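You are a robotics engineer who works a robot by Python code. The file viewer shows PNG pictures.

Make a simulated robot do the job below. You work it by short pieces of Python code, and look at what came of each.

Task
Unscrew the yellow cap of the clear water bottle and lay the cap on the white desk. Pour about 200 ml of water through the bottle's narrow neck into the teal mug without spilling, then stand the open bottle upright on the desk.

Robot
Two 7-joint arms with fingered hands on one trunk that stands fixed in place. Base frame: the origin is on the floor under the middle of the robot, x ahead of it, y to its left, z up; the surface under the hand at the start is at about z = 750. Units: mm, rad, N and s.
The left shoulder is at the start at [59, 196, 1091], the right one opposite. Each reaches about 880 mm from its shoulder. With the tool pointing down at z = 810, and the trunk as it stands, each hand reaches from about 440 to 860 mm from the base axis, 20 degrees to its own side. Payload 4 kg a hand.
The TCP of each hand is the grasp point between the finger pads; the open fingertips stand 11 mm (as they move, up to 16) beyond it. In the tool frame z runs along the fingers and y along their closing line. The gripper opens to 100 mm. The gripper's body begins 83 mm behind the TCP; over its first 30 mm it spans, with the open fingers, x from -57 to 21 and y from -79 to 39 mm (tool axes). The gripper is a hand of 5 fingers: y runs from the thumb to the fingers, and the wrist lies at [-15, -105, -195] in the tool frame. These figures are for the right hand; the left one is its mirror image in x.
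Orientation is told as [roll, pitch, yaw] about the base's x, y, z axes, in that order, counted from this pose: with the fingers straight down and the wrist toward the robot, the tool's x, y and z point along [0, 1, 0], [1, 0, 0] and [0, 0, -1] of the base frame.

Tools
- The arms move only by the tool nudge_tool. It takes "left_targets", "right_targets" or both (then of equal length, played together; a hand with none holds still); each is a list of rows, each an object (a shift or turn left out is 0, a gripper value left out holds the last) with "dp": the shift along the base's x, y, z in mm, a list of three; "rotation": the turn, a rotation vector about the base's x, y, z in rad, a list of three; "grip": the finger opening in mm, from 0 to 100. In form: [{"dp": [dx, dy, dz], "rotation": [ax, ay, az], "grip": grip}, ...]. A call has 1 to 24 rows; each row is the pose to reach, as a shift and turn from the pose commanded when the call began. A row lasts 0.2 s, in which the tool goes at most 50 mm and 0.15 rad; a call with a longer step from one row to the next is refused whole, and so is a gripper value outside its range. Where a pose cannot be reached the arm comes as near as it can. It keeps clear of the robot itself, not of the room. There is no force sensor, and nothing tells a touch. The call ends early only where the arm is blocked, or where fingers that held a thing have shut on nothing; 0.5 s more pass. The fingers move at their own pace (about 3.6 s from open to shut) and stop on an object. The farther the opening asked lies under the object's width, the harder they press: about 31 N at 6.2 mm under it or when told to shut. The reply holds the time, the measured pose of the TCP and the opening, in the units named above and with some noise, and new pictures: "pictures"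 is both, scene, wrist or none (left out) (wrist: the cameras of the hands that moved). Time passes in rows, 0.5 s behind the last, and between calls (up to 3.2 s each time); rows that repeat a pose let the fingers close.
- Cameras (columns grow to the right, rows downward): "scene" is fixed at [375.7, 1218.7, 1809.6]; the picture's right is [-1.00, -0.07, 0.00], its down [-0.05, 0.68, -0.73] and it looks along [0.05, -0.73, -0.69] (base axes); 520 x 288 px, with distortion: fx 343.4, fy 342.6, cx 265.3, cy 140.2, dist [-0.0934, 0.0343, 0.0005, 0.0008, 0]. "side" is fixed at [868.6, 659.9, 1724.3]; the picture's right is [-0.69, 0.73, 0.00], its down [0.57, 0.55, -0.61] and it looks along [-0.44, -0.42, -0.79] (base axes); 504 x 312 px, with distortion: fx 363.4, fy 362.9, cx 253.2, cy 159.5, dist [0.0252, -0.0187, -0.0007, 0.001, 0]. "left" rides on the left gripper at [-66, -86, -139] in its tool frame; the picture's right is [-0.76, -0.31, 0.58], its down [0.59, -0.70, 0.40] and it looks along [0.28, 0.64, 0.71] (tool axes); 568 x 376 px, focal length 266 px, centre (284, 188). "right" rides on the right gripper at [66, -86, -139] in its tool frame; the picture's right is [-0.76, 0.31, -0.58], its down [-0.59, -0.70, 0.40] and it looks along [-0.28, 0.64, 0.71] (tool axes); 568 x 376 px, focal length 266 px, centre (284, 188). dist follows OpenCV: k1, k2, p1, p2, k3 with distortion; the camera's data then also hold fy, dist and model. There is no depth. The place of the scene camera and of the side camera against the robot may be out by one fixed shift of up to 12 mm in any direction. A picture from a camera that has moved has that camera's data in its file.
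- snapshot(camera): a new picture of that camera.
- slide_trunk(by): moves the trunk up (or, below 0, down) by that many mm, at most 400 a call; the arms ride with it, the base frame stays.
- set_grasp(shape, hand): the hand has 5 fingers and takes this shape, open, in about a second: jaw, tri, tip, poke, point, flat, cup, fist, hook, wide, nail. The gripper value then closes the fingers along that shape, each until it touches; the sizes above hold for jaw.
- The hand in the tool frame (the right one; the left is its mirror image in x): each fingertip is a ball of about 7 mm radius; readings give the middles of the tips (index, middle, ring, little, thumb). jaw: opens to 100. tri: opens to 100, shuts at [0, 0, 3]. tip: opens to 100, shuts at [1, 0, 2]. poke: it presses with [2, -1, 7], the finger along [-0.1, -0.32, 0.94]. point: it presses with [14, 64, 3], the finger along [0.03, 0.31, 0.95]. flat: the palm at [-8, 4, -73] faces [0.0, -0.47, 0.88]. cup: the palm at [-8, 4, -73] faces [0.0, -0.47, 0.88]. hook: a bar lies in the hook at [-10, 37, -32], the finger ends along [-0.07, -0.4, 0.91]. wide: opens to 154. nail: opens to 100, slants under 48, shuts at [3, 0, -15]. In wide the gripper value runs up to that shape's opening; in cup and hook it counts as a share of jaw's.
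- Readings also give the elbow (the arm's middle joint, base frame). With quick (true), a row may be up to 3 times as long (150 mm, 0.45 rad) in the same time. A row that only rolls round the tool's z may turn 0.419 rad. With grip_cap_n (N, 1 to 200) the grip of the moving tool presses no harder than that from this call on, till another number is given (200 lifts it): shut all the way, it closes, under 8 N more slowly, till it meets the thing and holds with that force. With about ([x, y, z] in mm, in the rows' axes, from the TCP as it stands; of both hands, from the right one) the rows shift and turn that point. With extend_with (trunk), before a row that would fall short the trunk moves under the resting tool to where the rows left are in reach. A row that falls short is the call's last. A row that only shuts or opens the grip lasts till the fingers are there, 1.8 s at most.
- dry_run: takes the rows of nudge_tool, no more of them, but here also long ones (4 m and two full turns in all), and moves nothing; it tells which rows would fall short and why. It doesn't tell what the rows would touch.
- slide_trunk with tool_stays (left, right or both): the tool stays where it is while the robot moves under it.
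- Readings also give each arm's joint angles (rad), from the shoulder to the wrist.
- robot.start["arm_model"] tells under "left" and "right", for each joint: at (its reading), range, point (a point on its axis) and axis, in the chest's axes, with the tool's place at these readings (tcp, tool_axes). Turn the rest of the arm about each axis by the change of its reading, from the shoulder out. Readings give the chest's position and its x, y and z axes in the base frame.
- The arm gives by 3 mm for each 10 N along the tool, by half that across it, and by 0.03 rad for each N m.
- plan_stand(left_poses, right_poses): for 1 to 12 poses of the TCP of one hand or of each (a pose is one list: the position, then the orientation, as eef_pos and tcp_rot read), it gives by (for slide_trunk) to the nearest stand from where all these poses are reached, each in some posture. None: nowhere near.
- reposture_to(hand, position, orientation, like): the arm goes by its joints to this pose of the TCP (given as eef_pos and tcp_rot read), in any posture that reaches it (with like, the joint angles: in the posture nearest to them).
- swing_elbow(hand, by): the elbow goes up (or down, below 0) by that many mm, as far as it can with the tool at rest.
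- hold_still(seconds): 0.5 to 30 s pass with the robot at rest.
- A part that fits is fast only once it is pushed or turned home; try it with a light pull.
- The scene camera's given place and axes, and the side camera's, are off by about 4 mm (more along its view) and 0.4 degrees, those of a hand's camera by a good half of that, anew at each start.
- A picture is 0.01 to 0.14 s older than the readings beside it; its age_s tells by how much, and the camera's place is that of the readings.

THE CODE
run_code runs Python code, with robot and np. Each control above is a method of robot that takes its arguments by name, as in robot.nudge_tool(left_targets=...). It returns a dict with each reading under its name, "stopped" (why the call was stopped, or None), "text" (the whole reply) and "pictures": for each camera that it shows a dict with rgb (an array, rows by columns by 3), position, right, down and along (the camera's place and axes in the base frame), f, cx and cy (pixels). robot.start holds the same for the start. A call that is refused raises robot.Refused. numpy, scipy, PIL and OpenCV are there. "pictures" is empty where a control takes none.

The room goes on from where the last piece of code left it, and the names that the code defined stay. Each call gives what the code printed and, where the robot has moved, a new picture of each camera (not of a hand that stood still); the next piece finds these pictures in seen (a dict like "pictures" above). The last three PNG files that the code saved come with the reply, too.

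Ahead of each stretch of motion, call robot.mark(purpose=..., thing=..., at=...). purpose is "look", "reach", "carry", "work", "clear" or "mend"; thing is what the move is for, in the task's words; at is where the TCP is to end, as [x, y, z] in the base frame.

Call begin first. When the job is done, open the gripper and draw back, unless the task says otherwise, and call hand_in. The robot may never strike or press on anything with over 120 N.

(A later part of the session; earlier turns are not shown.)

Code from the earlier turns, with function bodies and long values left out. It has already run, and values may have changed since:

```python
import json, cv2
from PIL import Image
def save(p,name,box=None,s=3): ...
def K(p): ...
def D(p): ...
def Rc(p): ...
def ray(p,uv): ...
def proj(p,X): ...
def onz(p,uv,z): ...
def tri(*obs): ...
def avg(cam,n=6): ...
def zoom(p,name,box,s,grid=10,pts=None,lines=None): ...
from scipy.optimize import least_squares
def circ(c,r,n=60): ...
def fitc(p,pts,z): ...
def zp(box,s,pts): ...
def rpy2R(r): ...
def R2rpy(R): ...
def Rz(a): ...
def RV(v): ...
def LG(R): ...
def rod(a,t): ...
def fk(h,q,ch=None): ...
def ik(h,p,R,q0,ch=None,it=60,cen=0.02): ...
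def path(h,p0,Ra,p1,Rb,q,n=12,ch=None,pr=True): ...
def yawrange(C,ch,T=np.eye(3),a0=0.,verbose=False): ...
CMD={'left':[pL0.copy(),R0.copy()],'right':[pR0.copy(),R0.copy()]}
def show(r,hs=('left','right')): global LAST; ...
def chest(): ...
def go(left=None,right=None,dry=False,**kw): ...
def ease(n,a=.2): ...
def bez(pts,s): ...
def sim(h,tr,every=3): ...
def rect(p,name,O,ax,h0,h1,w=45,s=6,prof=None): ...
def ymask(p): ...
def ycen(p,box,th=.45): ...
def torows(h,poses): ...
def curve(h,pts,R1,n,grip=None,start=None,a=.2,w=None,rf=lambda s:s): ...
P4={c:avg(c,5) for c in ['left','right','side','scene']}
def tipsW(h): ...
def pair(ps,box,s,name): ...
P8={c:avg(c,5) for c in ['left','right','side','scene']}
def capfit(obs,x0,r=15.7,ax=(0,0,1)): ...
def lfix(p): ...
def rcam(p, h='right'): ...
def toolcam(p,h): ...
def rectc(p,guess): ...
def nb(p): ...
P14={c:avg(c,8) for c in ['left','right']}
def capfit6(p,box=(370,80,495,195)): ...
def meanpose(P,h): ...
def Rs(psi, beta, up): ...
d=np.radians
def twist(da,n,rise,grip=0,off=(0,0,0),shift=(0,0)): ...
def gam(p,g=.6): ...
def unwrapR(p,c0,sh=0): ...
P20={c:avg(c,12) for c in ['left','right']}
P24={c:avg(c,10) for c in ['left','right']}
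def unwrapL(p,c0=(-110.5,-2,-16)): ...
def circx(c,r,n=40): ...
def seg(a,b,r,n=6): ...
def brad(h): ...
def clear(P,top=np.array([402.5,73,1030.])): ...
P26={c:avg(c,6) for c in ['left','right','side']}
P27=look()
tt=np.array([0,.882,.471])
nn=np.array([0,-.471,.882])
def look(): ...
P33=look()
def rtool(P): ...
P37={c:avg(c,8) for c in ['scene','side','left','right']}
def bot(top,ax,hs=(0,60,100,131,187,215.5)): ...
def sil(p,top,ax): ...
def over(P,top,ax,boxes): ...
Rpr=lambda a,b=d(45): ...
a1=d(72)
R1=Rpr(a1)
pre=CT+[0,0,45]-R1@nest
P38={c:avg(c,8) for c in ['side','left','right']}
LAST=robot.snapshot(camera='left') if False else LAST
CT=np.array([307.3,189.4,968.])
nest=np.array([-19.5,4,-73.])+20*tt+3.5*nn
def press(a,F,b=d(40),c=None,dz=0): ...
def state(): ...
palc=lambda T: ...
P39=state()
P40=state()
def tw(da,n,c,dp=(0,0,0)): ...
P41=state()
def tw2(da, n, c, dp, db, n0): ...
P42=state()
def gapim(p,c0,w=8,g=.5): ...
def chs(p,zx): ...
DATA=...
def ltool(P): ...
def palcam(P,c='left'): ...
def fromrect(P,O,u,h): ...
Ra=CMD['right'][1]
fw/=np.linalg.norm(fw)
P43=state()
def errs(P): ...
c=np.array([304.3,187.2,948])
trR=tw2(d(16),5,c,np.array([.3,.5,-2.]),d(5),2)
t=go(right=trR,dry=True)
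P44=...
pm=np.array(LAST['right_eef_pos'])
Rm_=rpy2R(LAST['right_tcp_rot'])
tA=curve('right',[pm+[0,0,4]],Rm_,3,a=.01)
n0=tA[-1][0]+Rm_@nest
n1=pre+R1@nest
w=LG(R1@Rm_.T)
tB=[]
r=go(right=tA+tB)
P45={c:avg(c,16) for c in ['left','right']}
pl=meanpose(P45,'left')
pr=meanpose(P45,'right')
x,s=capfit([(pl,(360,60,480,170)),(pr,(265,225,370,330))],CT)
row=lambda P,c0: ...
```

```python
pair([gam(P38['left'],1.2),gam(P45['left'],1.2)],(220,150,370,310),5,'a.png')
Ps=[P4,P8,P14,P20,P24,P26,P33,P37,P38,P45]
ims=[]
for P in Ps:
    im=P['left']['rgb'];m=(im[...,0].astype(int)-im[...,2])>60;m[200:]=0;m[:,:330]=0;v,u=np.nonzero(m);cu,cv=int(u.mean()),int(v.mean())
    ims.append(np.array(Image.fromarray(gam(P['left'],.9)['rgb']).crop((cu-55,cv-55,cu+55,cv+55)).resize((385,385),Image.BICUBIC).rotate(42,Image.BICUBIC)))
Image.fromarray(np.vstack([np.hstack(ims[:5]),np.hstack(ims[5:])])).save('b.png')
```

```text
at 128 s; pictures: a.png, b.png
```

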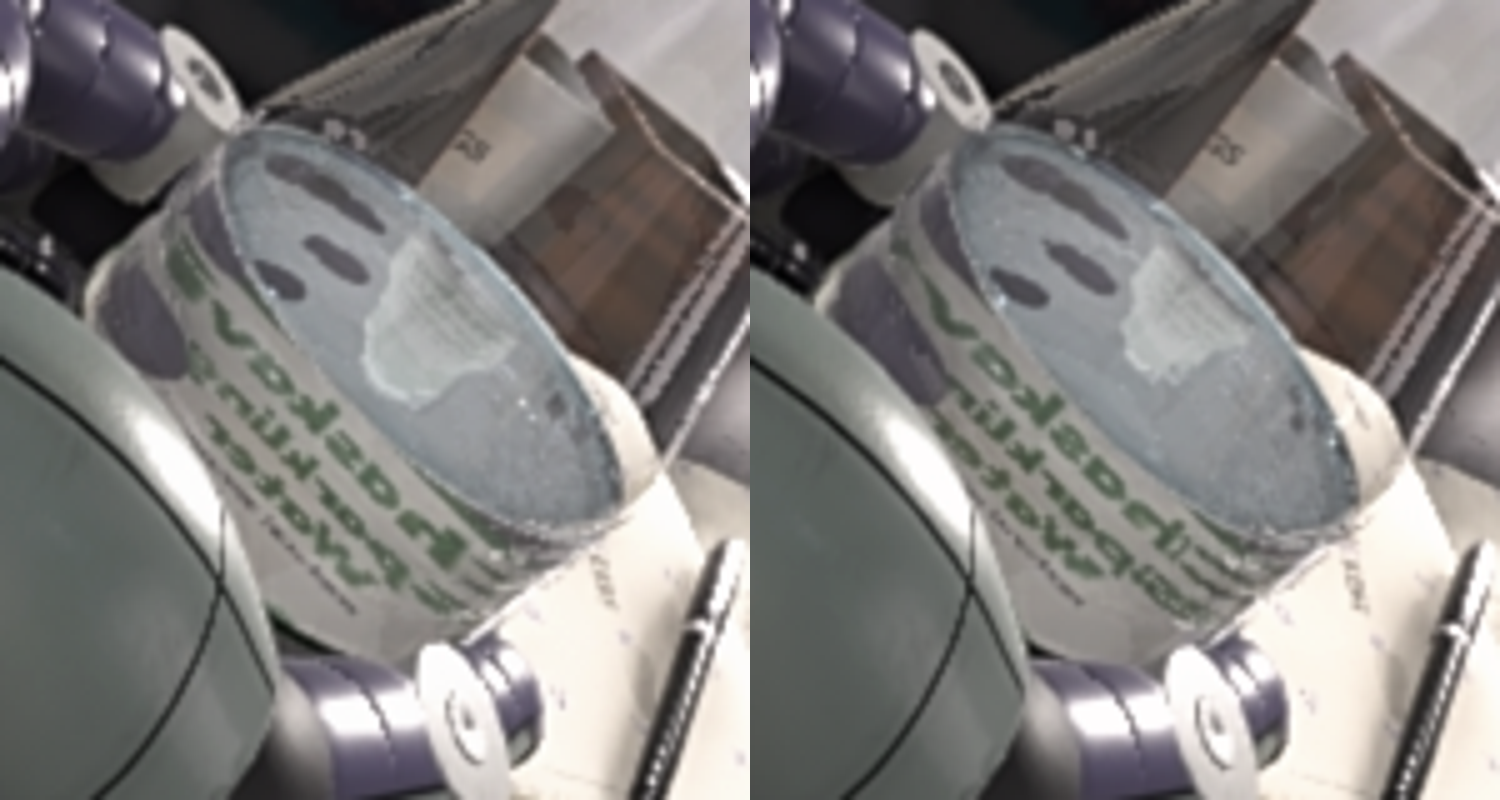

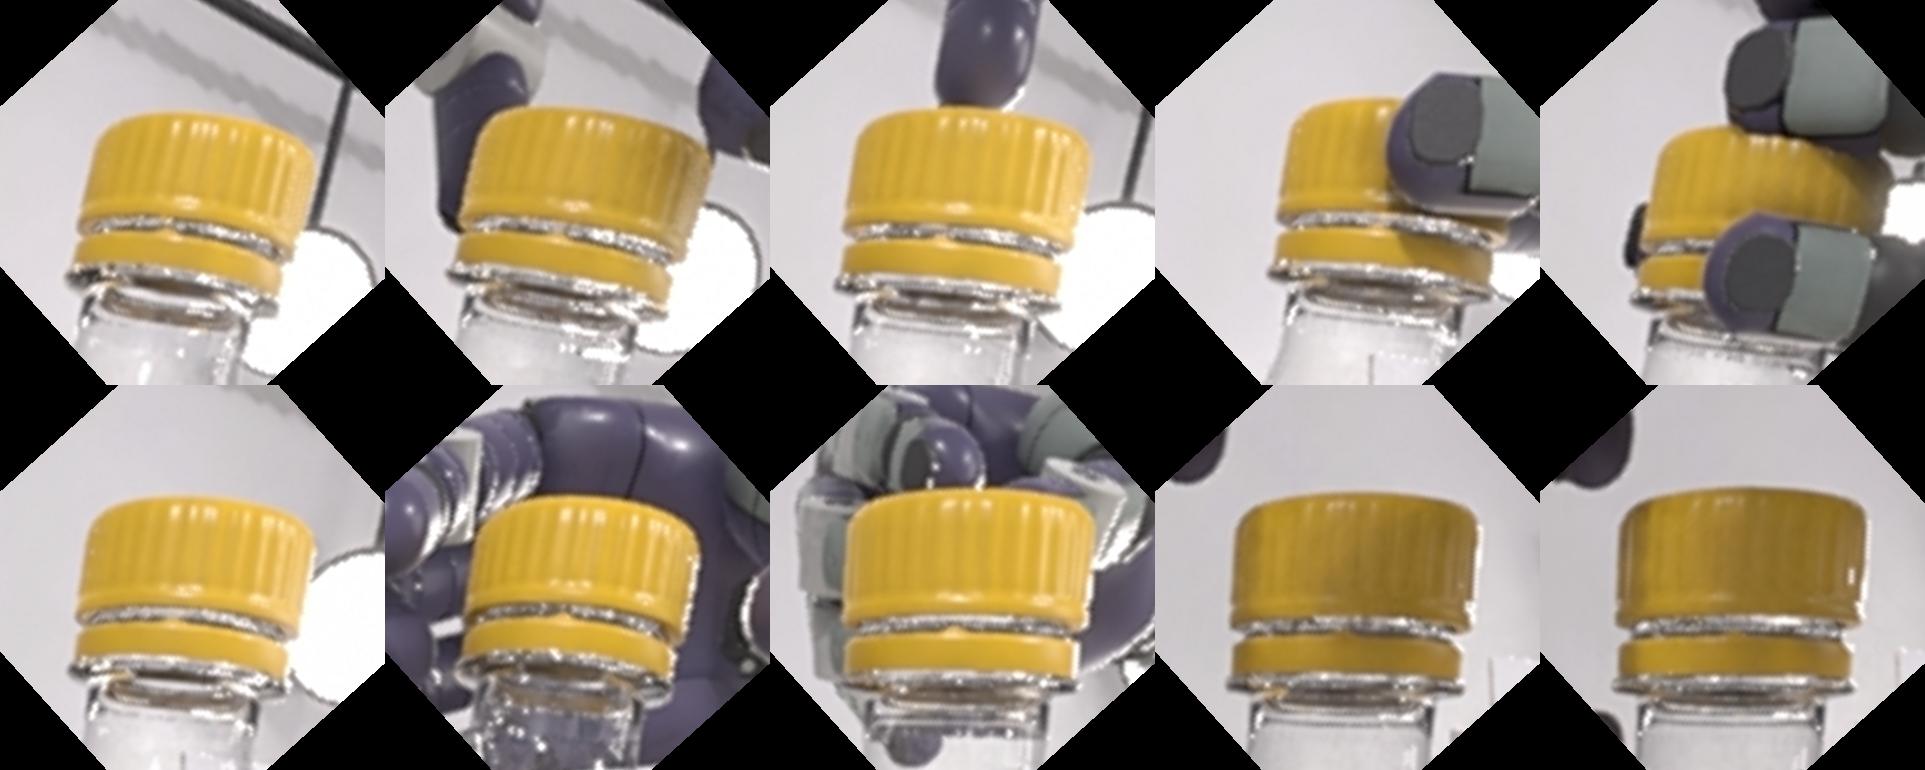

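```python
import linecache
fn=go.__code__.co_filename;print(fn,state.__code__.co_filename)
ks=[k for k in linecache.cache if k.startswith(fn[:4])];print(len(ks))
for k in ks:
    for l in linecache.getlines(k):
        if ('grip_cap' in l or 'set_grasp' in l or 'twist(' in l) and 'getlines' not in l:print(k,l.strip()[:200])
```

```text
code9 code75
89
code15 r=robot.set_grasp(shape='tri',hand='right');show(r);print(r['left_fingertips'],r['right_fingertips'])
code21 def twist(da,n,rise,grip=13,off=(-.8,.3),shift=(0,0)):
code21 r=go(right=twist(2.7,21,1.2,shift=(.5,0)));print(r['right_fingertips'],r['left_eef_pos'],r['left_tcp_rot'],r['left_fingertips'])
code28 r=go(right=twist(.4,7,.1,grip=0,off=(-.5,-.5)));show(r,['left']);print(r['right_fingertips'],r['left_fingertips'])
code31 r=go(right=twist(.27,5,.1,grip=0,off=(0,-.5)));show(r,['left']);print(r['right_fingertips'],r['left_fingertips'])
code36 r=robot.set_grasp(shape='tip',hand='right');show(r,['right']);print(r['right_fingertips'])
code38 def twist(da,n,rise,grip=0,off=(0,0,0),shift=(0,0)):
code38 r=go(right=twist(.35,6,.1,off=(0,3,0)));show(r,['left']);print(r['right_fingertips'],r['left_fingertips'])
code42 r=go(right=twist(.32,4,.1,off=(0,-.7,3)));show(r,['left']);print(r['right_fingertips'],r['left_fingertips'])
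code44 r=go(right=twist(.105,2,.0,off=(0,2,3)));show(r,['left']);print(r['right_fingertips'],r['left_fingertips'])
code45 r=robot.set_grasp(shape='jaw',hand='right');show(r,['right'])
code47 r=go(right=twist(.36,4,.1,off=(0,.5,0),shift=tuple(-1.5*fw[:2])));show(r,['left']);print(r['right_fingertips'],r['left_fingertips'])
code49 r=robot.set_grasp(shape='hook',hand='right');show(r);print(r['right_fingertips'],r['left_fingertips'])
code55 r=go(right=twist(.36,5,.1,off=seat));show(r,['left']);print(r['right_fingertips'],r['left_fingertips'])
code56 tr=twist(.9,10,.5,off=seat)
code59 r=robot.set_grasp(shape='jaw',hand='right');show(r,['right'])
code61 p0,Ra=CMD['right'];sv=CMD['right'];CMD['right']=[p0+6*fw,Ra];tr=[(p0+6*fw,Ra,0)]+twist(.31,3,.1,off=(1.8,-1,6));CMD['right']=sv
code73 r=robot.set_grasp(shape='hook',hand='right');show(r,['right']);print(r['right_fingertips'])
at 128 s; pictures: none, as the robot has not moved
```

```python
DATA+= [('43',[275.1,200.8,903.3],[0.012,-0.816,2.488],[1.037,0.099,-1.475,1.314,-0.654,1.267,1.491],[16.2,-1.3,1203.0],-.0563,[3.22,1.16,17.52],[0.81,-0.93,-0.97]),
('44',[271.7,192.3,905.2],[0.001,-0.883,2.78],[1.066,-0.087,-1.497,1.011,-0.6,1.644,1.377],[18.0,-0.8,1203.7],-.0567,[6.66,-0.32,18.26],[1.04,-1.91,-0.68]),
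('45',[297.9,225.8,953.4],[0.003,-0.784,1.252],[1.426,0.257,-2.051,2.204,-0.571,-0.806,1.838],[16.9,-0.4,1204.1],-.0574,[-0.99,0.72,-2.65],[-0.04,0.14,-0.14])]
OB=[]
for (nm,p,rp,q,cp,zx,ep,er),P in zip(DATA,(P38,P39,P40,P41,P42,P43,P44,P45)):
    Pq,Rq,pts,axs=fk('right',np.array(q),chs([17.2,-.5,1203.7],zx));R=rpy2R(rp);t,Rt=rtool(P);p=np.array(p)
    e=np.array(ep)+((t-p)+2*(Pq-p))/4;rr=np.array(er)+np.degrees(LG(Rt@R.T)+2*LG(Rq@R.T))/4
    J=np.r_[np.cross(axs,Pq-pts).T/1000,axs.T];OB.append((nm,p,R,J,e,rr))
    f=R[:,1]*[1,1,0];f/=np.linalg.norm(f);B=np.c_[np.cross([0,0,1],f),f,[0,0,1]];print(nm,'fk-meas',Pq-p,'err',B.T@e,B.T@rr,'tau/N',J[2])
def model(x,sc=1):
    c=np.exp(x[:2]);cj=np.array([c[0],c[0],c[0]*2,c[0]*2,c[1],c[1],c[1]]);res=[];W=[]
    for i,(nm,p,R,J,e,rr) in enumerate(OB):
        u=x[8+6*i:14+6*i];F=u[:3];rc=(np.array([306,189,967])+[u[3],u[4],0]-p)/1000;M=np.cross(rc,F)+[0,0,u[5]];w=np.r_[F,M]
        de=J@(cj*(J.T@w))+np.r_[R@(np.array([.15,.15,.3])*(R.T@F))/1000,.03*M]
        res+=list((de[:3]*1000+x[2:5]-e)/.6)+list((np.degrees(de[3:])+x[5:8]-rr)/.2)
        free=nm in('38','45');tw_=nm in('41','42','43','44')
        res+=[u[0]/(.1 if free else 5),u[1]/(.1 if free else 5),u[2]/(.1 if free else 1e3),u[3]/7,u[4]/7,(u[5]+.6*tw_)/(.6 if tw_ else .05)]
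    return np.r_[res,(x[:2]-np.log([3e-4,2e-3]))/2,x[2:5]/2,x[5:8]/.2]
x0=np.r_[np.log([3e-4,2e-3]),np.zeros(6),np.tile([0,0,30,0,0,0],8)]
o=least_squares(model,x0);C_=np.linalg.inv(o.jac.T@o.jac);print(np.exp(o.x[:2]),o.x[2:8],'chi2',2*o.cost)
print(o.x[8:].reshape(8,6));print(np.sqrt(np.diag(C_))[8:].reshape(8,6)[5:7])
o2=least_squares(lambda y:model(np.r_[-20,-20,y])[:-8],x0[2:]);print('no joint give: chi2',2*o2.cost);print(o2.x[6:].reshape(8,6))
```

```text
38 fk-meas [-1.69 -0.72 -0.87] err [ 1.13 -1.07 -2.31] [ 0.08 -0.17  0.3 ] tau/N [ 0.26 -0.12  0.46  0.21 -0.13 -0.03  0.01]
39 fk-meas [-0.24 -0.56 -0.82] err [ 0.3  -0.54 -0.39] [ 0.02 -0.22  0.19] tau/N [ 0.26 -0.14  0.45  0.23 -0.12 -0.02  0.01]
40 fk-meas [-0.84  1.06  0.09] err [ 0.57 -2.35  8.95] [-0.02 -1.02  0.32] tau/N [ 0.26 -0.15  0.45  0.24 -0.12 -0.03  0.02]
41 fk-meas [ 0.95 -0.08  0.48] err [-1.19 -1.53  9.69] [ 0.07 -0.67 -0.51] tau/N [ 0.25 -0.21  0.42  0.28  0.06 -0.06  0.02]
42 fk-meas [ 0.61  1.16 -0.05] err [-2.09 -1.75 14.18] [ 0.29 -0.75 -0.78] tau/N [ 0.24 -0.24  0.37  0.25  0.18  0.    0.02]
43 fk-meas [0.3  0.05 0.38] err [-2.67 -1.91 17.95] [ 0.17 -1.2  -1.  ] tau/N [ 0.24 -0.22  0.35  0.21  0.21  0.02  0.02]
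44 fk-meas [-0.47  0.57  1.03] err [-2.04 -5.61 18.88] [ 1.42 -1.62 -0.58] tau/N [ 0.23 -0.21  0.31  0.17  0.21  0.04  0.01]
45 fk-meas [ 0.07 -1.58 -0.86] err [ 0.78 -0.73 -3.32] [ 0.13  0.11 -0.11] tau/N [ 0.26 -0.08  0.47  0.17 -0.14 -0.05  0.01]
[0. 0.] [-0.92 -0.71 -2.74 -0.03  0.01  0.15] chi2 21.137680871575007
[[-0.01  0.    0.01  0.    0.    0.02]
 [ 0.62  0.08  4.85  0.85  0.61  0.  ]
 [-1.17 -4.65 23.71  0.3  -3.02  0.02]
 [ 1.8  -3.06 25.33 -3.92  1.59 -0.27]
 [ 3.25 -0.49 34.09 -4.38  3.65 -0.49]
 [ 2.93 -0.   42.33 -5.68  6.49 -0.62]
 [ 7.63 -3.51 48.73  6.27 -3.47 -0.32]
 [-0.    0.   -0.01  0.    0.   -0.02]]
[[1.58 2.01 3.76 4.49 3.78 0.12]
 [1.82 2.01 3.84 4.9  3.28 0.12]]
no joint give: chi2 141.204500474327
[[ -0.    -0.01   0.01   0.    -0.01   0.01]
 [  0.04  -2.52   8.57   2.08  -1.44   0.  ]
 [  1.54  -3.7   45.58   6.96  16.75   0.02]
 [  6.81  -0.36  48.83  -2.54  18.57  -0.44]
 [  3.26   7.29  73.37 -18.91  22.21  -0.63]
 [ -2.09  11.06  92.09 -25.48  22.85  -0.78]
 [  2.08   3.19  98.6  -20.65   9.86  -0.49]
 [ -0.    -0.01   0.     0.    -0.    -0.03]]
at 128 s; pictures: none, as the robot has not moved
```

```python
def capprof(p,c,ax,show_=False):
    # yellow profile down the cap's front, averaged over the middle of the arc; shear is searched for the sharpest edges
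    ax=np.array(ax,float);ax/=np.linalg.norm(ax);v=p['position']-c;v-=ax*(v@ax);v/=np.linalg.norm(v);e=np.cross(ax,v)
    hs=np.arange(4,-26,-.05);A,H=np.meshgrid(np.radians(np.arange(-44,45,2.)),hs);X=c+15.4*(np.cos(A)[...,None]*v+np.sin(A)[...,None]*e)+H[...,None]*ax
    m=proj(p,X.reshape(-1,3)).reshape(*A.shape,2).astype(np.float32);im=p['rgb'].astype(np.float32);y=cv2.remap(im[...,0]-im[...,2],m[...,0],m[...,1],cv2.INTER_CUBIC)
    out=[]
    for col in y.T:
        capv=np.median(col[(hs<-8)&(hs>-11)]);k=np.argmin(np.where((hs<-12.5)&(hs>-17.5),col,1e3));lo=col[k];kr=k+55;rv=np.median(col[kr-10:kr+10]);bl=col[kr+40:kr+90].min()
        def cr(a,b,th):
            s=np.sign(b-a);ii=np.arange(a,b,s);j=ii[np.nonzero((col[ii]-th)*(col[ii+s]-th)<=0)[0][0]];return hs[j]+(hs[j+s]-hs[j])*(th-col[j])/(col[j+s]-col[j])
        cv=np.median(col[k-50:k-35])
        try:out.append([cr(k,k-60,(cv+lo)/2),cr(k,k+60,(rv+lo)/2),cr(kr,kr+90,(rv+bl)/2)])
        except Exception:pass
    out=np.array(out);return len(out),np.mean(out[:,0]-out[:,1]).round(3),np.mean(out[:,0]-out[:,2]).round(3),np.mean(out[:,1]-out[:,2]).round(3)
for nm,P in (('4',P4),('26',P26),('27',P27),('33',P33),('37',P37),('38',P38),('45',P45)):
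    t,Rt=ltool(P);x,s=capfit([(P['left'],(355,60,500,195))],t+Rt@[-109,0,-20]);g=t+Rt@[0,-1.5,-14];print('left',nm,capprof(P['left'],x[:3],x[:3]-g))
for nm,P,b in (('37',P37,(210,222,275,285)),('38',P38,(265,225,370,330)),('45',P45,(265,225,370,330))):
    t,Rt=ltool(P);x,s=capfit([(P['right'],b)],t+Rt@[-109,0,-28]);g=t+Rt@[0,-1.5,-14];print('right',nm,capprof(P['right'],x[:3],x[:3]-g))
```

```text
left 4 (45, np.float64(2.437), np.float64(6.668), np.float64(4.231))
left 26 (45, np.float64(2.017), np.float64(6.173), np.float64(4.156))
left 27 (45, np.float64(1.97), np.float64(6.271), np.float64(4.301))
left 33 (45, np.float64(1.998), np.float64(6.133), np.float64(4.135))
left 37 (45, np.float64(2.006), np.float64(6.201), np.float64(4.195))
left 38 (45, np.float64(2.112), np.float64(6.272), np.float64(4.16))
left 45 (45, np.float64(2.362), np.float64(6.655), np.float64(4.293))
right 37 (45, np.float64(2.763), np.float64(6.684), np.float64(3.921))
right 38 (45, np.float64(2.171), np.float64(6.083), np.float64(3.913))
right 45 (45, np.float64(2.327), np.float64(6.415), np.float64(4.088))
at 128 s; pictures: none, as the robot has not moved
```

```python
cfit=np.exp(o.x[:2]);CJ=np.array([cfit[0],cfit[0],2*cfit[0],2*cfit[0],cfit[1],cfit[1],cfit[1]]);BIAS=o.x[2:5].copy();print(CJ*1e3)
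nest=np.array([-16,4,-73.])+21*tt-3.3*nn
def loaded(seq):
    # seq of (cap point, yaw, beta, F, torque): commanded poses that put the nest there under that load
    q=np.array(LAST['right_joint angles']);ch=chest();out=[]
    for c,a,b,F,T in seq:
        R=Rpr(a,b);p=c-R@nest;q,_,_,_=ik('right',p,R,q,ch);Pq,Rq,pts,axs=fk('right',q,ch);J=np.r_[np.cross(axs,Pq-pts).T/1000,axs.T]
        f=np.array([0,0,F]);M=np.cross(R@nest/1000,f)+[0,0,-T];de=J@(CJ*(J.T@np.r_[f,M]))+np.r_[R@(np.array([.15,.15,.3])*(R.T@f))/1000,.03*M]
        out.append((p-de[:3]*1000-BIAS,RV(-de[3:])@R,58))
    print('last give',de[:3]*1000,np.degrees(de[3:]));return out
c0=np.array([306.5,193.5,967.]);c1=np.array([306.8,190.5,966.7]);b=d(47)
seq=[(c0+[0,0,z],a1,b,0,0) for z in (46,34,21,12,7)]+[(c0+[0,0,3.5],a1,b,5,0),(c0*.6+c1*.4+[0,0,1.5],a1,b,18,0),(c0*.2+c1*.8+[0,0,.5],a1,b,33,0),(c1,a1,b,46,0),(c1,a1+d(1),b,56,.1)]+[(c1,a1+d(1+30*s),b,58,.6) for s in ease(7,.2)]
trR=loaded(seq)
robot.mark(purpose='work',thing='yellow cap',at=trR[-1][0].tolist())
r=go(right=trR);show(r,['left'])
CT=np.array([306.8,190.5,968.]);P46=state();errs(P46)
pair([gam(P45['left'],1.2),gam(P46['left'],1.2)],(220,150,370,310),5,'b.png')
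```

```text
[0.4  0.4  0.79 0.79 2.23 2.23 2.23]
last give [ 2.37  0.17 27.76] [-1.26 -2.62 -1.01]
t 131.1 stopped stopped in row 12 (right hand): the arm was blocked; the commanded pose is now the measured one chest [17.1, -1.1, 1204.3] [0.9984, 0.0003, -0.0569]
  right [302.4, 221.7, 906.0] [-0.03, -0.828, 1.313] grip 24.0 q [1.025, 0.386, -1.805, 2.077, -0.682, -0.503, 1.567] elbow [301.5, -296.5, 1010.8]
    err [19.81  3.21 26.94] [ -1.46  -3.43 -30.06]
time: 131.1
left_eef_pos: [316.7, 175.6, 857.9]
left_tcp_rot: [-1.427, -0.042, 0.323]
left_grip_width: 40.3
left_shape: jaw
left_fingertips: [[-6.2, 31.2, 3.4], [10.1, 27.7, 3.7], [27.2, 30.1, 1.5], [42.2, 31.1, -10.8], [-1.5, -31.3, 2.9]]
left_joint angles: [-0.637, 0.227, 0.278, 2.107, 1.908, -0.709, -0.178]
left_elbow: [-152.6, 281.3, 930.7]
right_eef_pos: [302.4, 221.7, 906.0]
right_tcp_rot: [-0.03, -0.828, 1.313]
right_grip_width: 24.0
right_shape: hook
right_fingertips: [[7.4, 17.4, -15.0], [-10.2, 17.5, -9.1], [-27.1, 11.9, -16.2], [-45.2, 9.3, -27.8], [50.1, 47.8, -39.1]]
right_joint angles: [1.025, 0.386, -1.805, 2.077, -0.682, -0.503, 1.567]
right_elbow: [301.5, -296.5, 1010.8]
right joints allow a turn about the tool's z of: [1.92, -4.887]
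trunk travel left (down, up): [-402.0, 345.0]
chest position: [17.1, -1.1, 1204.3]
chest axes: [[0.9984, 0.0003, -0.0569], [-0.0003, 1.0, 0.0008], [0.0569, -0.0008, 0.9984]]
stopped in row 12 (right hand): the arm was blocked; the commanded pose is now the measured one
t 131.1 stopped stopped in row 12 (right hand): the arm was blocked; the commanded pose is now the measured one chest [17.1, -1.1, 1204.3] [0.9984, 0.0003, -0.0569]
  left [316.7, 175.6, 857.9] [-1.427, -0.042, 0.323] grip 40.3 q [-0.637, 0.227, 0.278, 2.107, 1.908, -0.709, -0.178] elbow [-152.6, 281.3, 930.7]
    err [ 1.38 -0.81  0.43] [0.42 0.67 0.15]
nest [307.62 186.53 968.69] F [143.82  52.3  162.61] 
tips [[7.4, 39.1, 44.8], [-10.2, 42.0, 50.0], [-27.1, 33.7, 46.4], [-45.2, 26.0, 37.4]] 
left [[-6.2, 31.2, 3.4], [10.1, 27.7, 3.7], [27.2, 30.1, 1.5], [42.2, 31.1, -10.8], [-1.5, -31.3, 2.9]]
dist 139.6 u [-0.56 -0.83  0.  ] cam h -28.5
dist 153.9 u [ 0.68 -0.73  0.  ] cam h -32.7
right (left,fw,up) pos [-17.8    8.53  26.96] rot [  0.53  -3.65 -30.04]
left (left,fw,up) pos [ 0.43  1.7  -0.45] rot [ 0.64 -0.56  0.09]
at 131 s; pictures: scene, right, side, a.png, b.png
```

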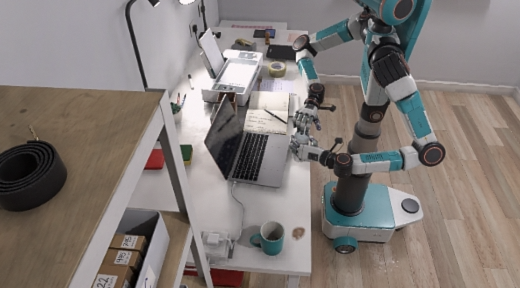

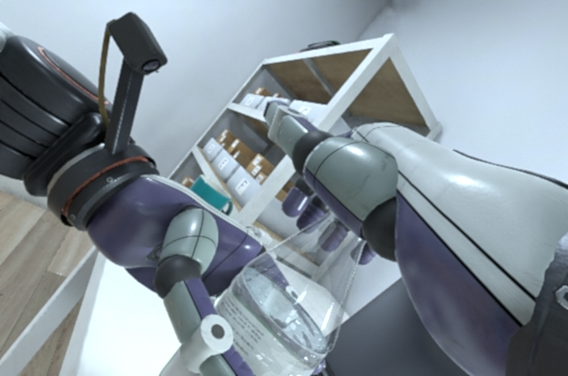

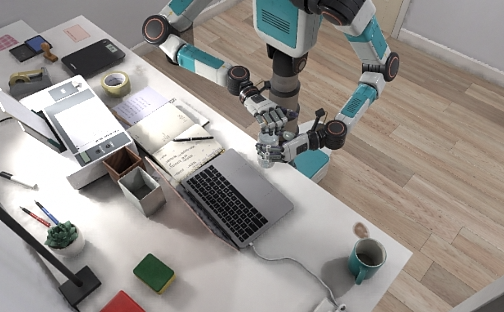

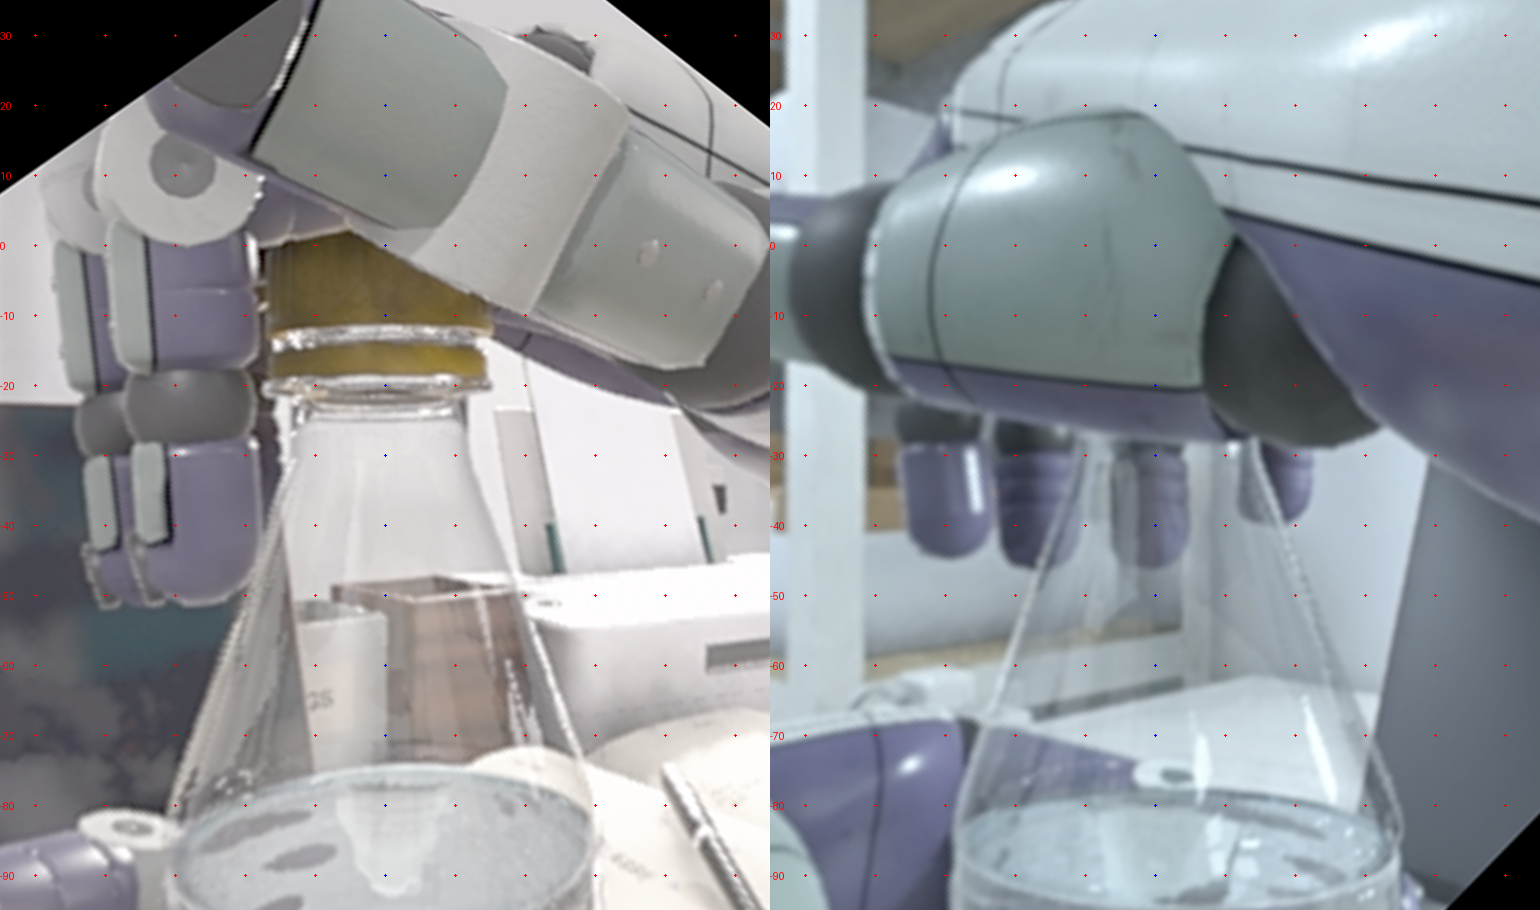

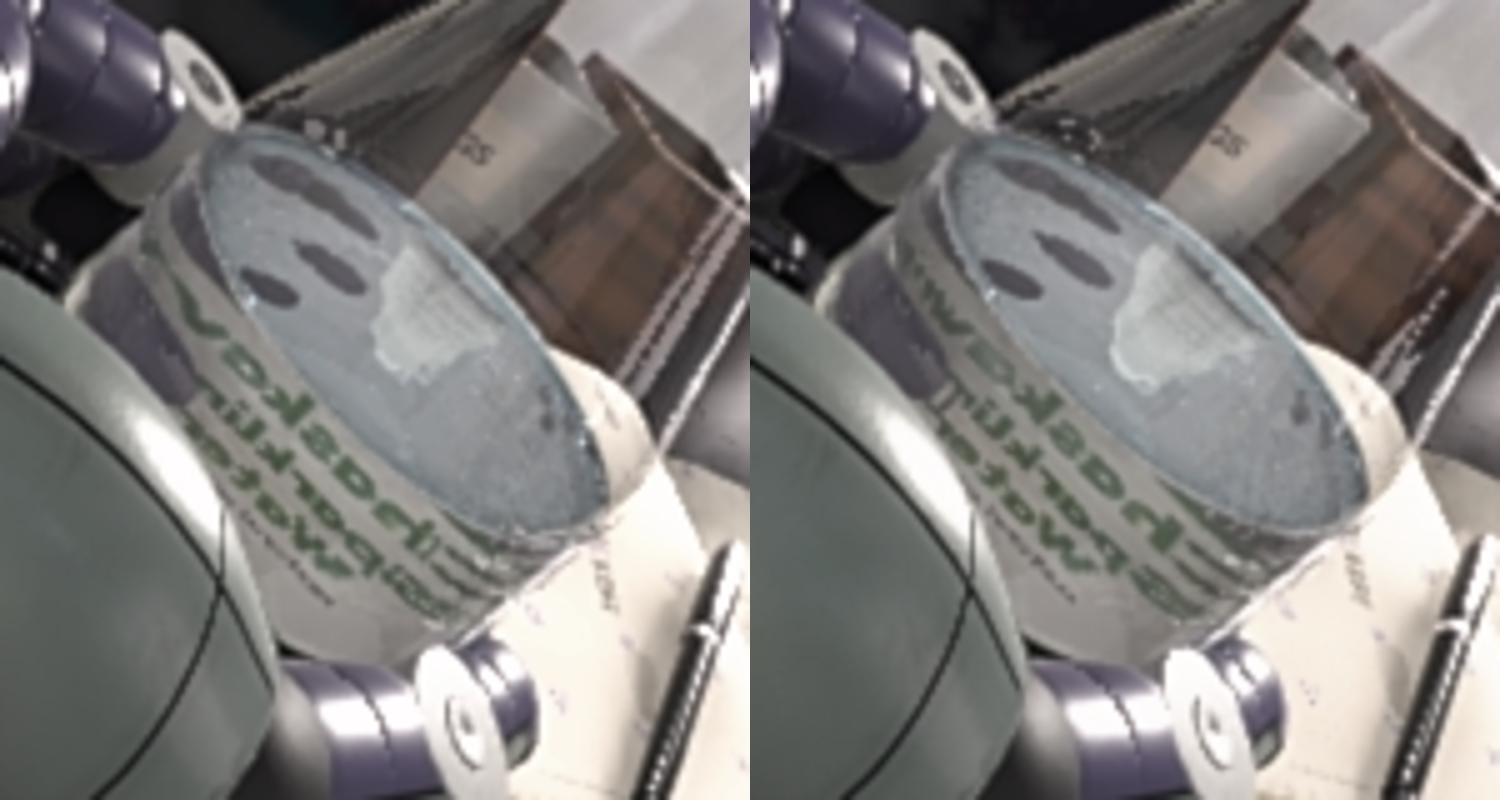

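```python
def reset():
    for h in CMD: CMD[h]=[np.array(LAST[h+'_eef_pos']),rpy2R(LAST[h+'_tcp_rot'])]
reset()
nest=np.array([-17.5,4,-73.])+24.5*tt-2.1*nn
c0=CMD['right'][0]+CMD['right'][1]@nest;print(c0)
a2=1.313;c1=np.array([308.,190.3,966.7]);b=d(50.5)
seq=[(c0*.6+c1*.4,a2,d(48.5),15,0),(c0*.2+c1*.8,a2,d(50),30,0),(c1,a2+d(1),b,40,.1)]+[(c1,a2+d(1+26*s),b,45,.55) for s in ease(6,.2)]
trR=loaded(seq);print([t[0]-CMD['right'][0] for t in trR[:4]])
robot.mark(purpose='work',thing='yellow cap',at=trR[-1][0].tolist())
r=go(right=trR);show(r,['left'])
if r['stopped']:reset()
P47=state();errs(P47)
pair([gam(P46['left'],1.2),gam(P47['left'],1.2)],(220,150,370,310),5,'b.png')
```

```text
[310.08 189.67 968.75]
last give [ 1.59 -0.13 21.48] [-0.94 -2.12 -0.87]
[array([-1.49,  2.13, -4.64]), array([ -1.84,   3.93, -12.06]), array([ -2.81,   4.46, -17.07]), array([ -4.69,   4.19, -19.37])]
t 132.6 stopped stopped in row 6 (right hand): the arm was blocked; the commanded pose is now the measured one chest [16.8, -0.0, 1203.7] [0.9984, 0.0003, -0.0573]
  right [302.5, 222.1, 907.3] [-0.018, -0.871, 1.391] grip 23.2 q [0.972, 0.419, -1.735, 2.028, -0.831, -0.319, 1.681] elbow [292.7, -309.4, 1002.2]
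    err [19.04  3.46 20.13] [ -1.94  -2.58 -24.18]
time: 132.6
left_eef_pos: [317.5, 175.3, 857.3]
left_tcp_rot: [-1.418, -0.042, 0.321]
left_grip_width: 40.5
left_shape: jaw
left_fingertips: [[-6.2, 31.2, 3.4], [10.1, 27.7, 3.7], [27.2, 30.1, 1.5], [41.9, 29.9, -11.8], [-1.5, -31.3, 2.9]]
left_joint angles: [-0.637, 0.229, 0.274, 2.112, 1.895, -0.702, -0.173]
left_elbow: [-152.6, 281.3, 930.7]
right_eef_pos: [302.5, 222.1, 907.3]
right_tcp_rot: [-0.018, -0.871, 1.391]
right_grip_width: 23.2
right_shape: hook
right_fingertips: [[7.8, 16.3, -15.8], [-10.3, 17.6, -11.2], [-27.1, 10.6, -16.3], [-44.8, 7.9, -29.1], [50.1, 48.8, -39.1]]
right_joint angles: [0.972, 0.419, -1.735, 2.028, -0.831, -0.319, 1.681]
right_elbow: [292.7, -309.4, 1002.2]
right joints allow a turn about the tool's z of: [2.094, -4.712]
trunk travel left (down, up): [-402.0, 345.0]
chest position: [16.8, -0.0, 1203.7]
chest axes: [[0.9984, 0.0003, -0.0573], [-0.0003, 1.0, 0.0001], [0.0573, -0.0001, 0.9984]]
stopped in row 6 (right hand): the arm was blocked; the commanded pose is now the measured one
t 132.6 stopped stopped in row 6 (right hand): the arm was blocked; the commanded pose is now the measured one chest [16.8, -0.0, 1203.7] [0.9984, 0.0003, -0.0573]
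  left [317.5, 175.3, 857.3] [-1.418, -0.042, 0.321] grip 40.5 q [-0.637, 0.229, 0.274, 2.112, 1.895, -0.702, -0.173] elbow [-152.6, 281.3, 930.7]
    err [ 0.8 -0.3 -0.6] [ 0.49  0.16 -0.09]
nest [312.95 188.15 968.62] F [3.12 3.54 9.44] 
tips [[7.8, 37.8, 44.7], [-10.3, 41.1, 48.1], [-27.1, 32.5, 46.9], [-44.8, 24.1, 36.9]] 
left [[-6.2, 31.2, 3.4], [10.1, 27.7, 3.7], [27.2, 30.1, 1.5], [41.9, 29.9, -11.8], [-1.5, -31.3, 2.9]]
dist 138.2 u [-0.56 -0.83  0.  ] cam h -28.0
dist 152.2 u [ 0.75 -0.66  0.  ] cam h -37.7
right (left,fw,up) pos [-0.48 -0.48 -0.64] rot [-0.05 -0.01  0.05]
left (left,fw,up) pos [-0.08 -0.   -0.5 ] rot [-0.03  0.01  0.07]
at 133 s; pictures: scene, right, side, a.png, b.png
```

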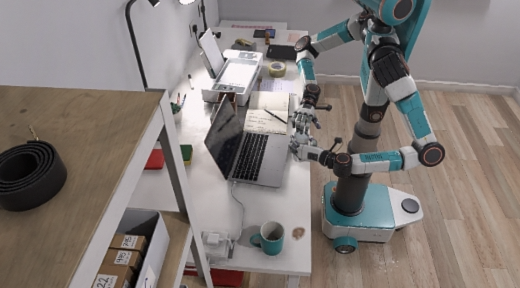

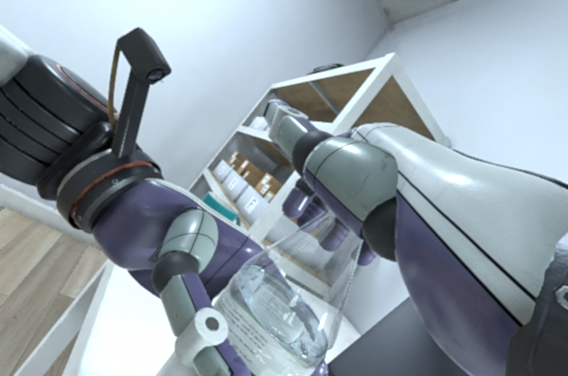

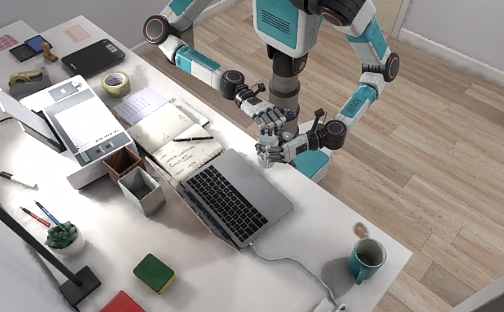

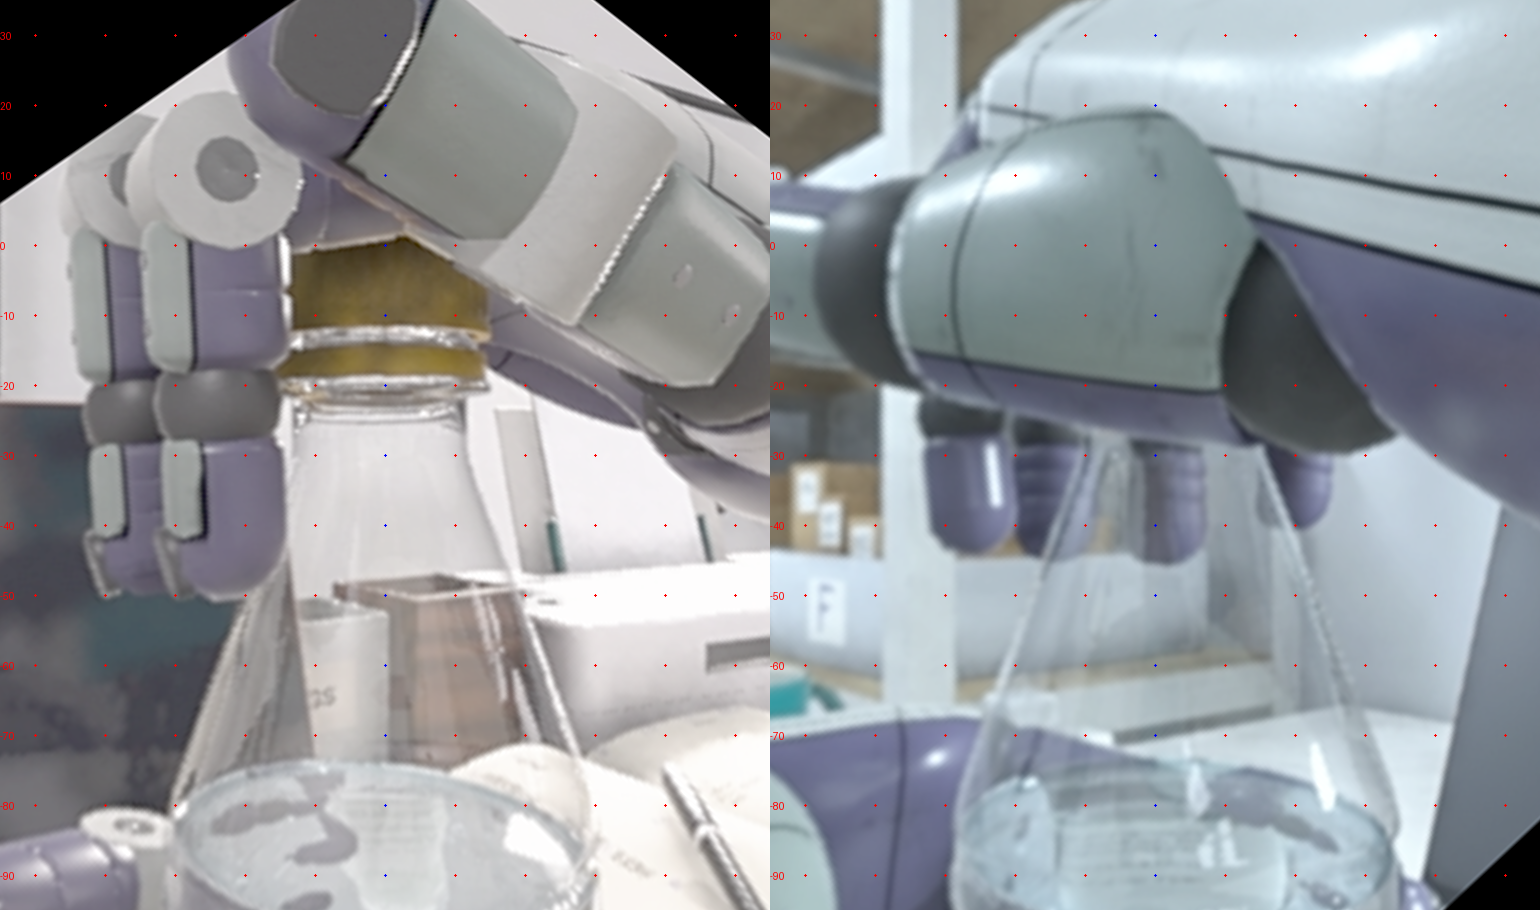

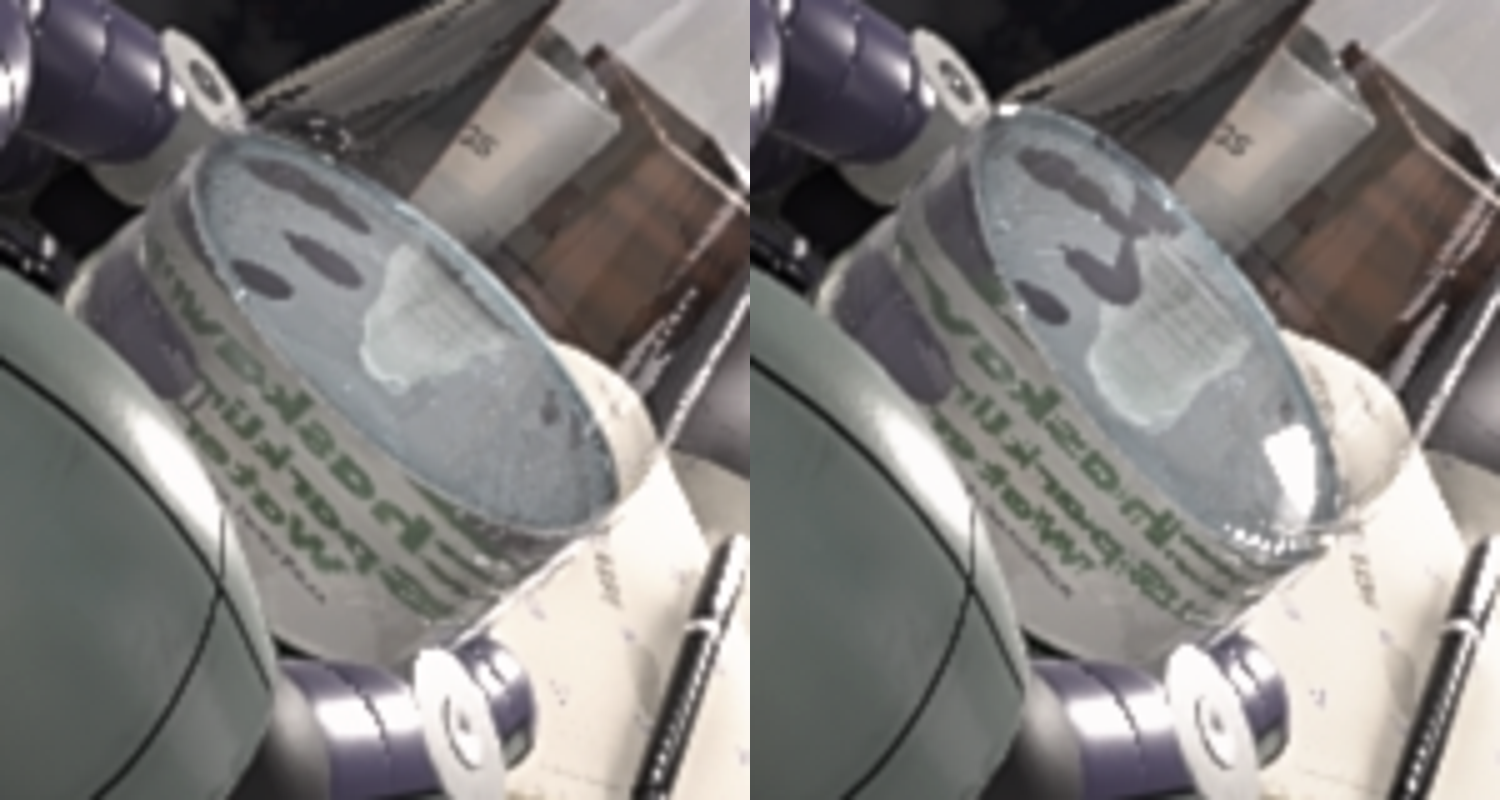

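```python
nest=np.array([-17,4,-73.])+21*tt-3.3*nn
c0=CMD['right'][0]+CMD['right'][1]@nest;print(c0)
a2=1.35;c1=np.array([310.,191.,967.6]);b=d(48)
seq=[(c0*.6+c1*.4+[0,0,6],a2,d(49),0,0),(c1+[0,0,6],a2,b,0,0),(c1+[0,0,3],a2,b,4,0),(c1+[0,0,1.5],a2,b,11,0),(c1+[-.7,0,.5],a2,b,18,0),(c1+[-1.2,0,0],a2,b,22,0)]
trR=loaded(seq)
robot.mark(purpose='mend',thing='yellow cap',at=trR[-1][0].tolist())
r=go(right=trR);show(r,['left'])
if r['stopped']:reset()
P48=state()
def wrench(P):
    q=np.array(LAST['right_joint angles']);Pq,Rq,pts,axs=fk('right',q,chs([17.2,-.5,1203.7],LAST['chest axes'][0][2]));p=np.array(LAST['right_eef_pos']);R=rpy2R(LAST['right_tcp_rot']);t,Rt=rtool(P)
    e=(p+t+2*Pq)/4-CMD['right'][0];rr=np.degrees(LG(R@CMD['right'][1].T)+(LG(Rt@R.T)+2*LG(Rq@R.T))/4);J=np.r_[np.cross(axs,Pq-pts).T/1000,axs.T]
    def f(u):
        F=u[:3];M=np.cross((R@nest+[u[3],u[4],0])/1000,F)+[0,0,u[5]];de=J@(CJ*(J.T@np.r_[F,M]))+np.r_[R@(np.array([.15,.15,.3])*(R.T@F))/1000,.03*M]
        return np.r_[(de[:3]*1000+BIAS-e)/.6,(np.degrees(de[3:])+[-.03,.01,.15]-rr)/.2,u[:2]/5,u[3:5]/7]
    u=least_squares(f,[0,0,30,0,0,0]).x;fw=R[:,1]*[1,1,0];fw/=np.linalg.norm(fw);B=np.c_[np.cross([0,0,1],fw),fw,[0,0,1]]
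    print('F(left,fw,up)',B.T@u[:3],'CoP',B.T[:2,:2]@u[3:5],'torque',round(u[5],2),'about nest',round(u[5]+(u[3]*u[1]-u[4]*u[0])/1000,2),'nest',(p+t+2*Pq)/4+R@nest)
wrench(P48);errs(P48)
```

```text
[311.76 184.62 968.43]
last give [-0.12  0.09 10.84] [-0.76 -0.79  0.13]
t 134.3 stopped None chest [16.1, -1.5, 1204.5] [0.9984, -0.0014, -0.0562]
  right [300.3, 225.0, 907.0] [0.03, -0.874, 1.324] grip 23.5 q [0.948, 0.401, -1.73, 2.025, -0.803, -0.354, 1.667] elbow [286.9, -299.8, 994.8]
    err [-0.17 -2.49  9.56] [ 1.52 -0.17 -0.07]
t 134.3 stopped None chest [16.1, -1.5, 1204.5] [0.9984, -0.0014, -0.0562]
  left [318.0, 176.6, 857.7] [-1.421, -0.043, 0.324] grip 40.7 q [-0.635, 0.227, 0.279, 2.103, 1.904, -0.705, -0.178] elbow [-153.5, 281.3, 931.3]
    err [0.5 1.3 0.4] [-0.14 -0.11  0.16]
nest [310.2  186.65 967.49] F [ 6.26  7.   56.04] 
tips [[7.8, 37.8, 44.7], [-9.8, 41.7, 48.9], [-28.0, 37.8, 45.5], [-44.8, 24.1, 36.9]] 
left [[-6.2, 31.2, 3.4], [10.1, 27.7, 3.7], [27.2, 30.1, 1.5], [42.7, 29.4, -11.7], [-1.5, -31.3, 2.9]]
dist 138.7 u [-0.57 -0.82  0.  ] cam h -28.1
dist 152.1 u [ 0.71 -0.7   0.  ] cam h -36.5
F(left,fw,up) [-2.64 -7.25 21.85] CoP [15.81 24.73] torque -0.02 about nest 0.02 nest [310.09 187.6  966.22]
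right (left,fw,up) pos [-0.18 -2.28  9.22] rot [-1.55  0.21 -0.06]
left (left,fw,up) pos [ 0.49 -0.73 -0.75] rot [-0.22  0.02  0.16]
at 134 s; pictures: scene, right, side, a.png
```

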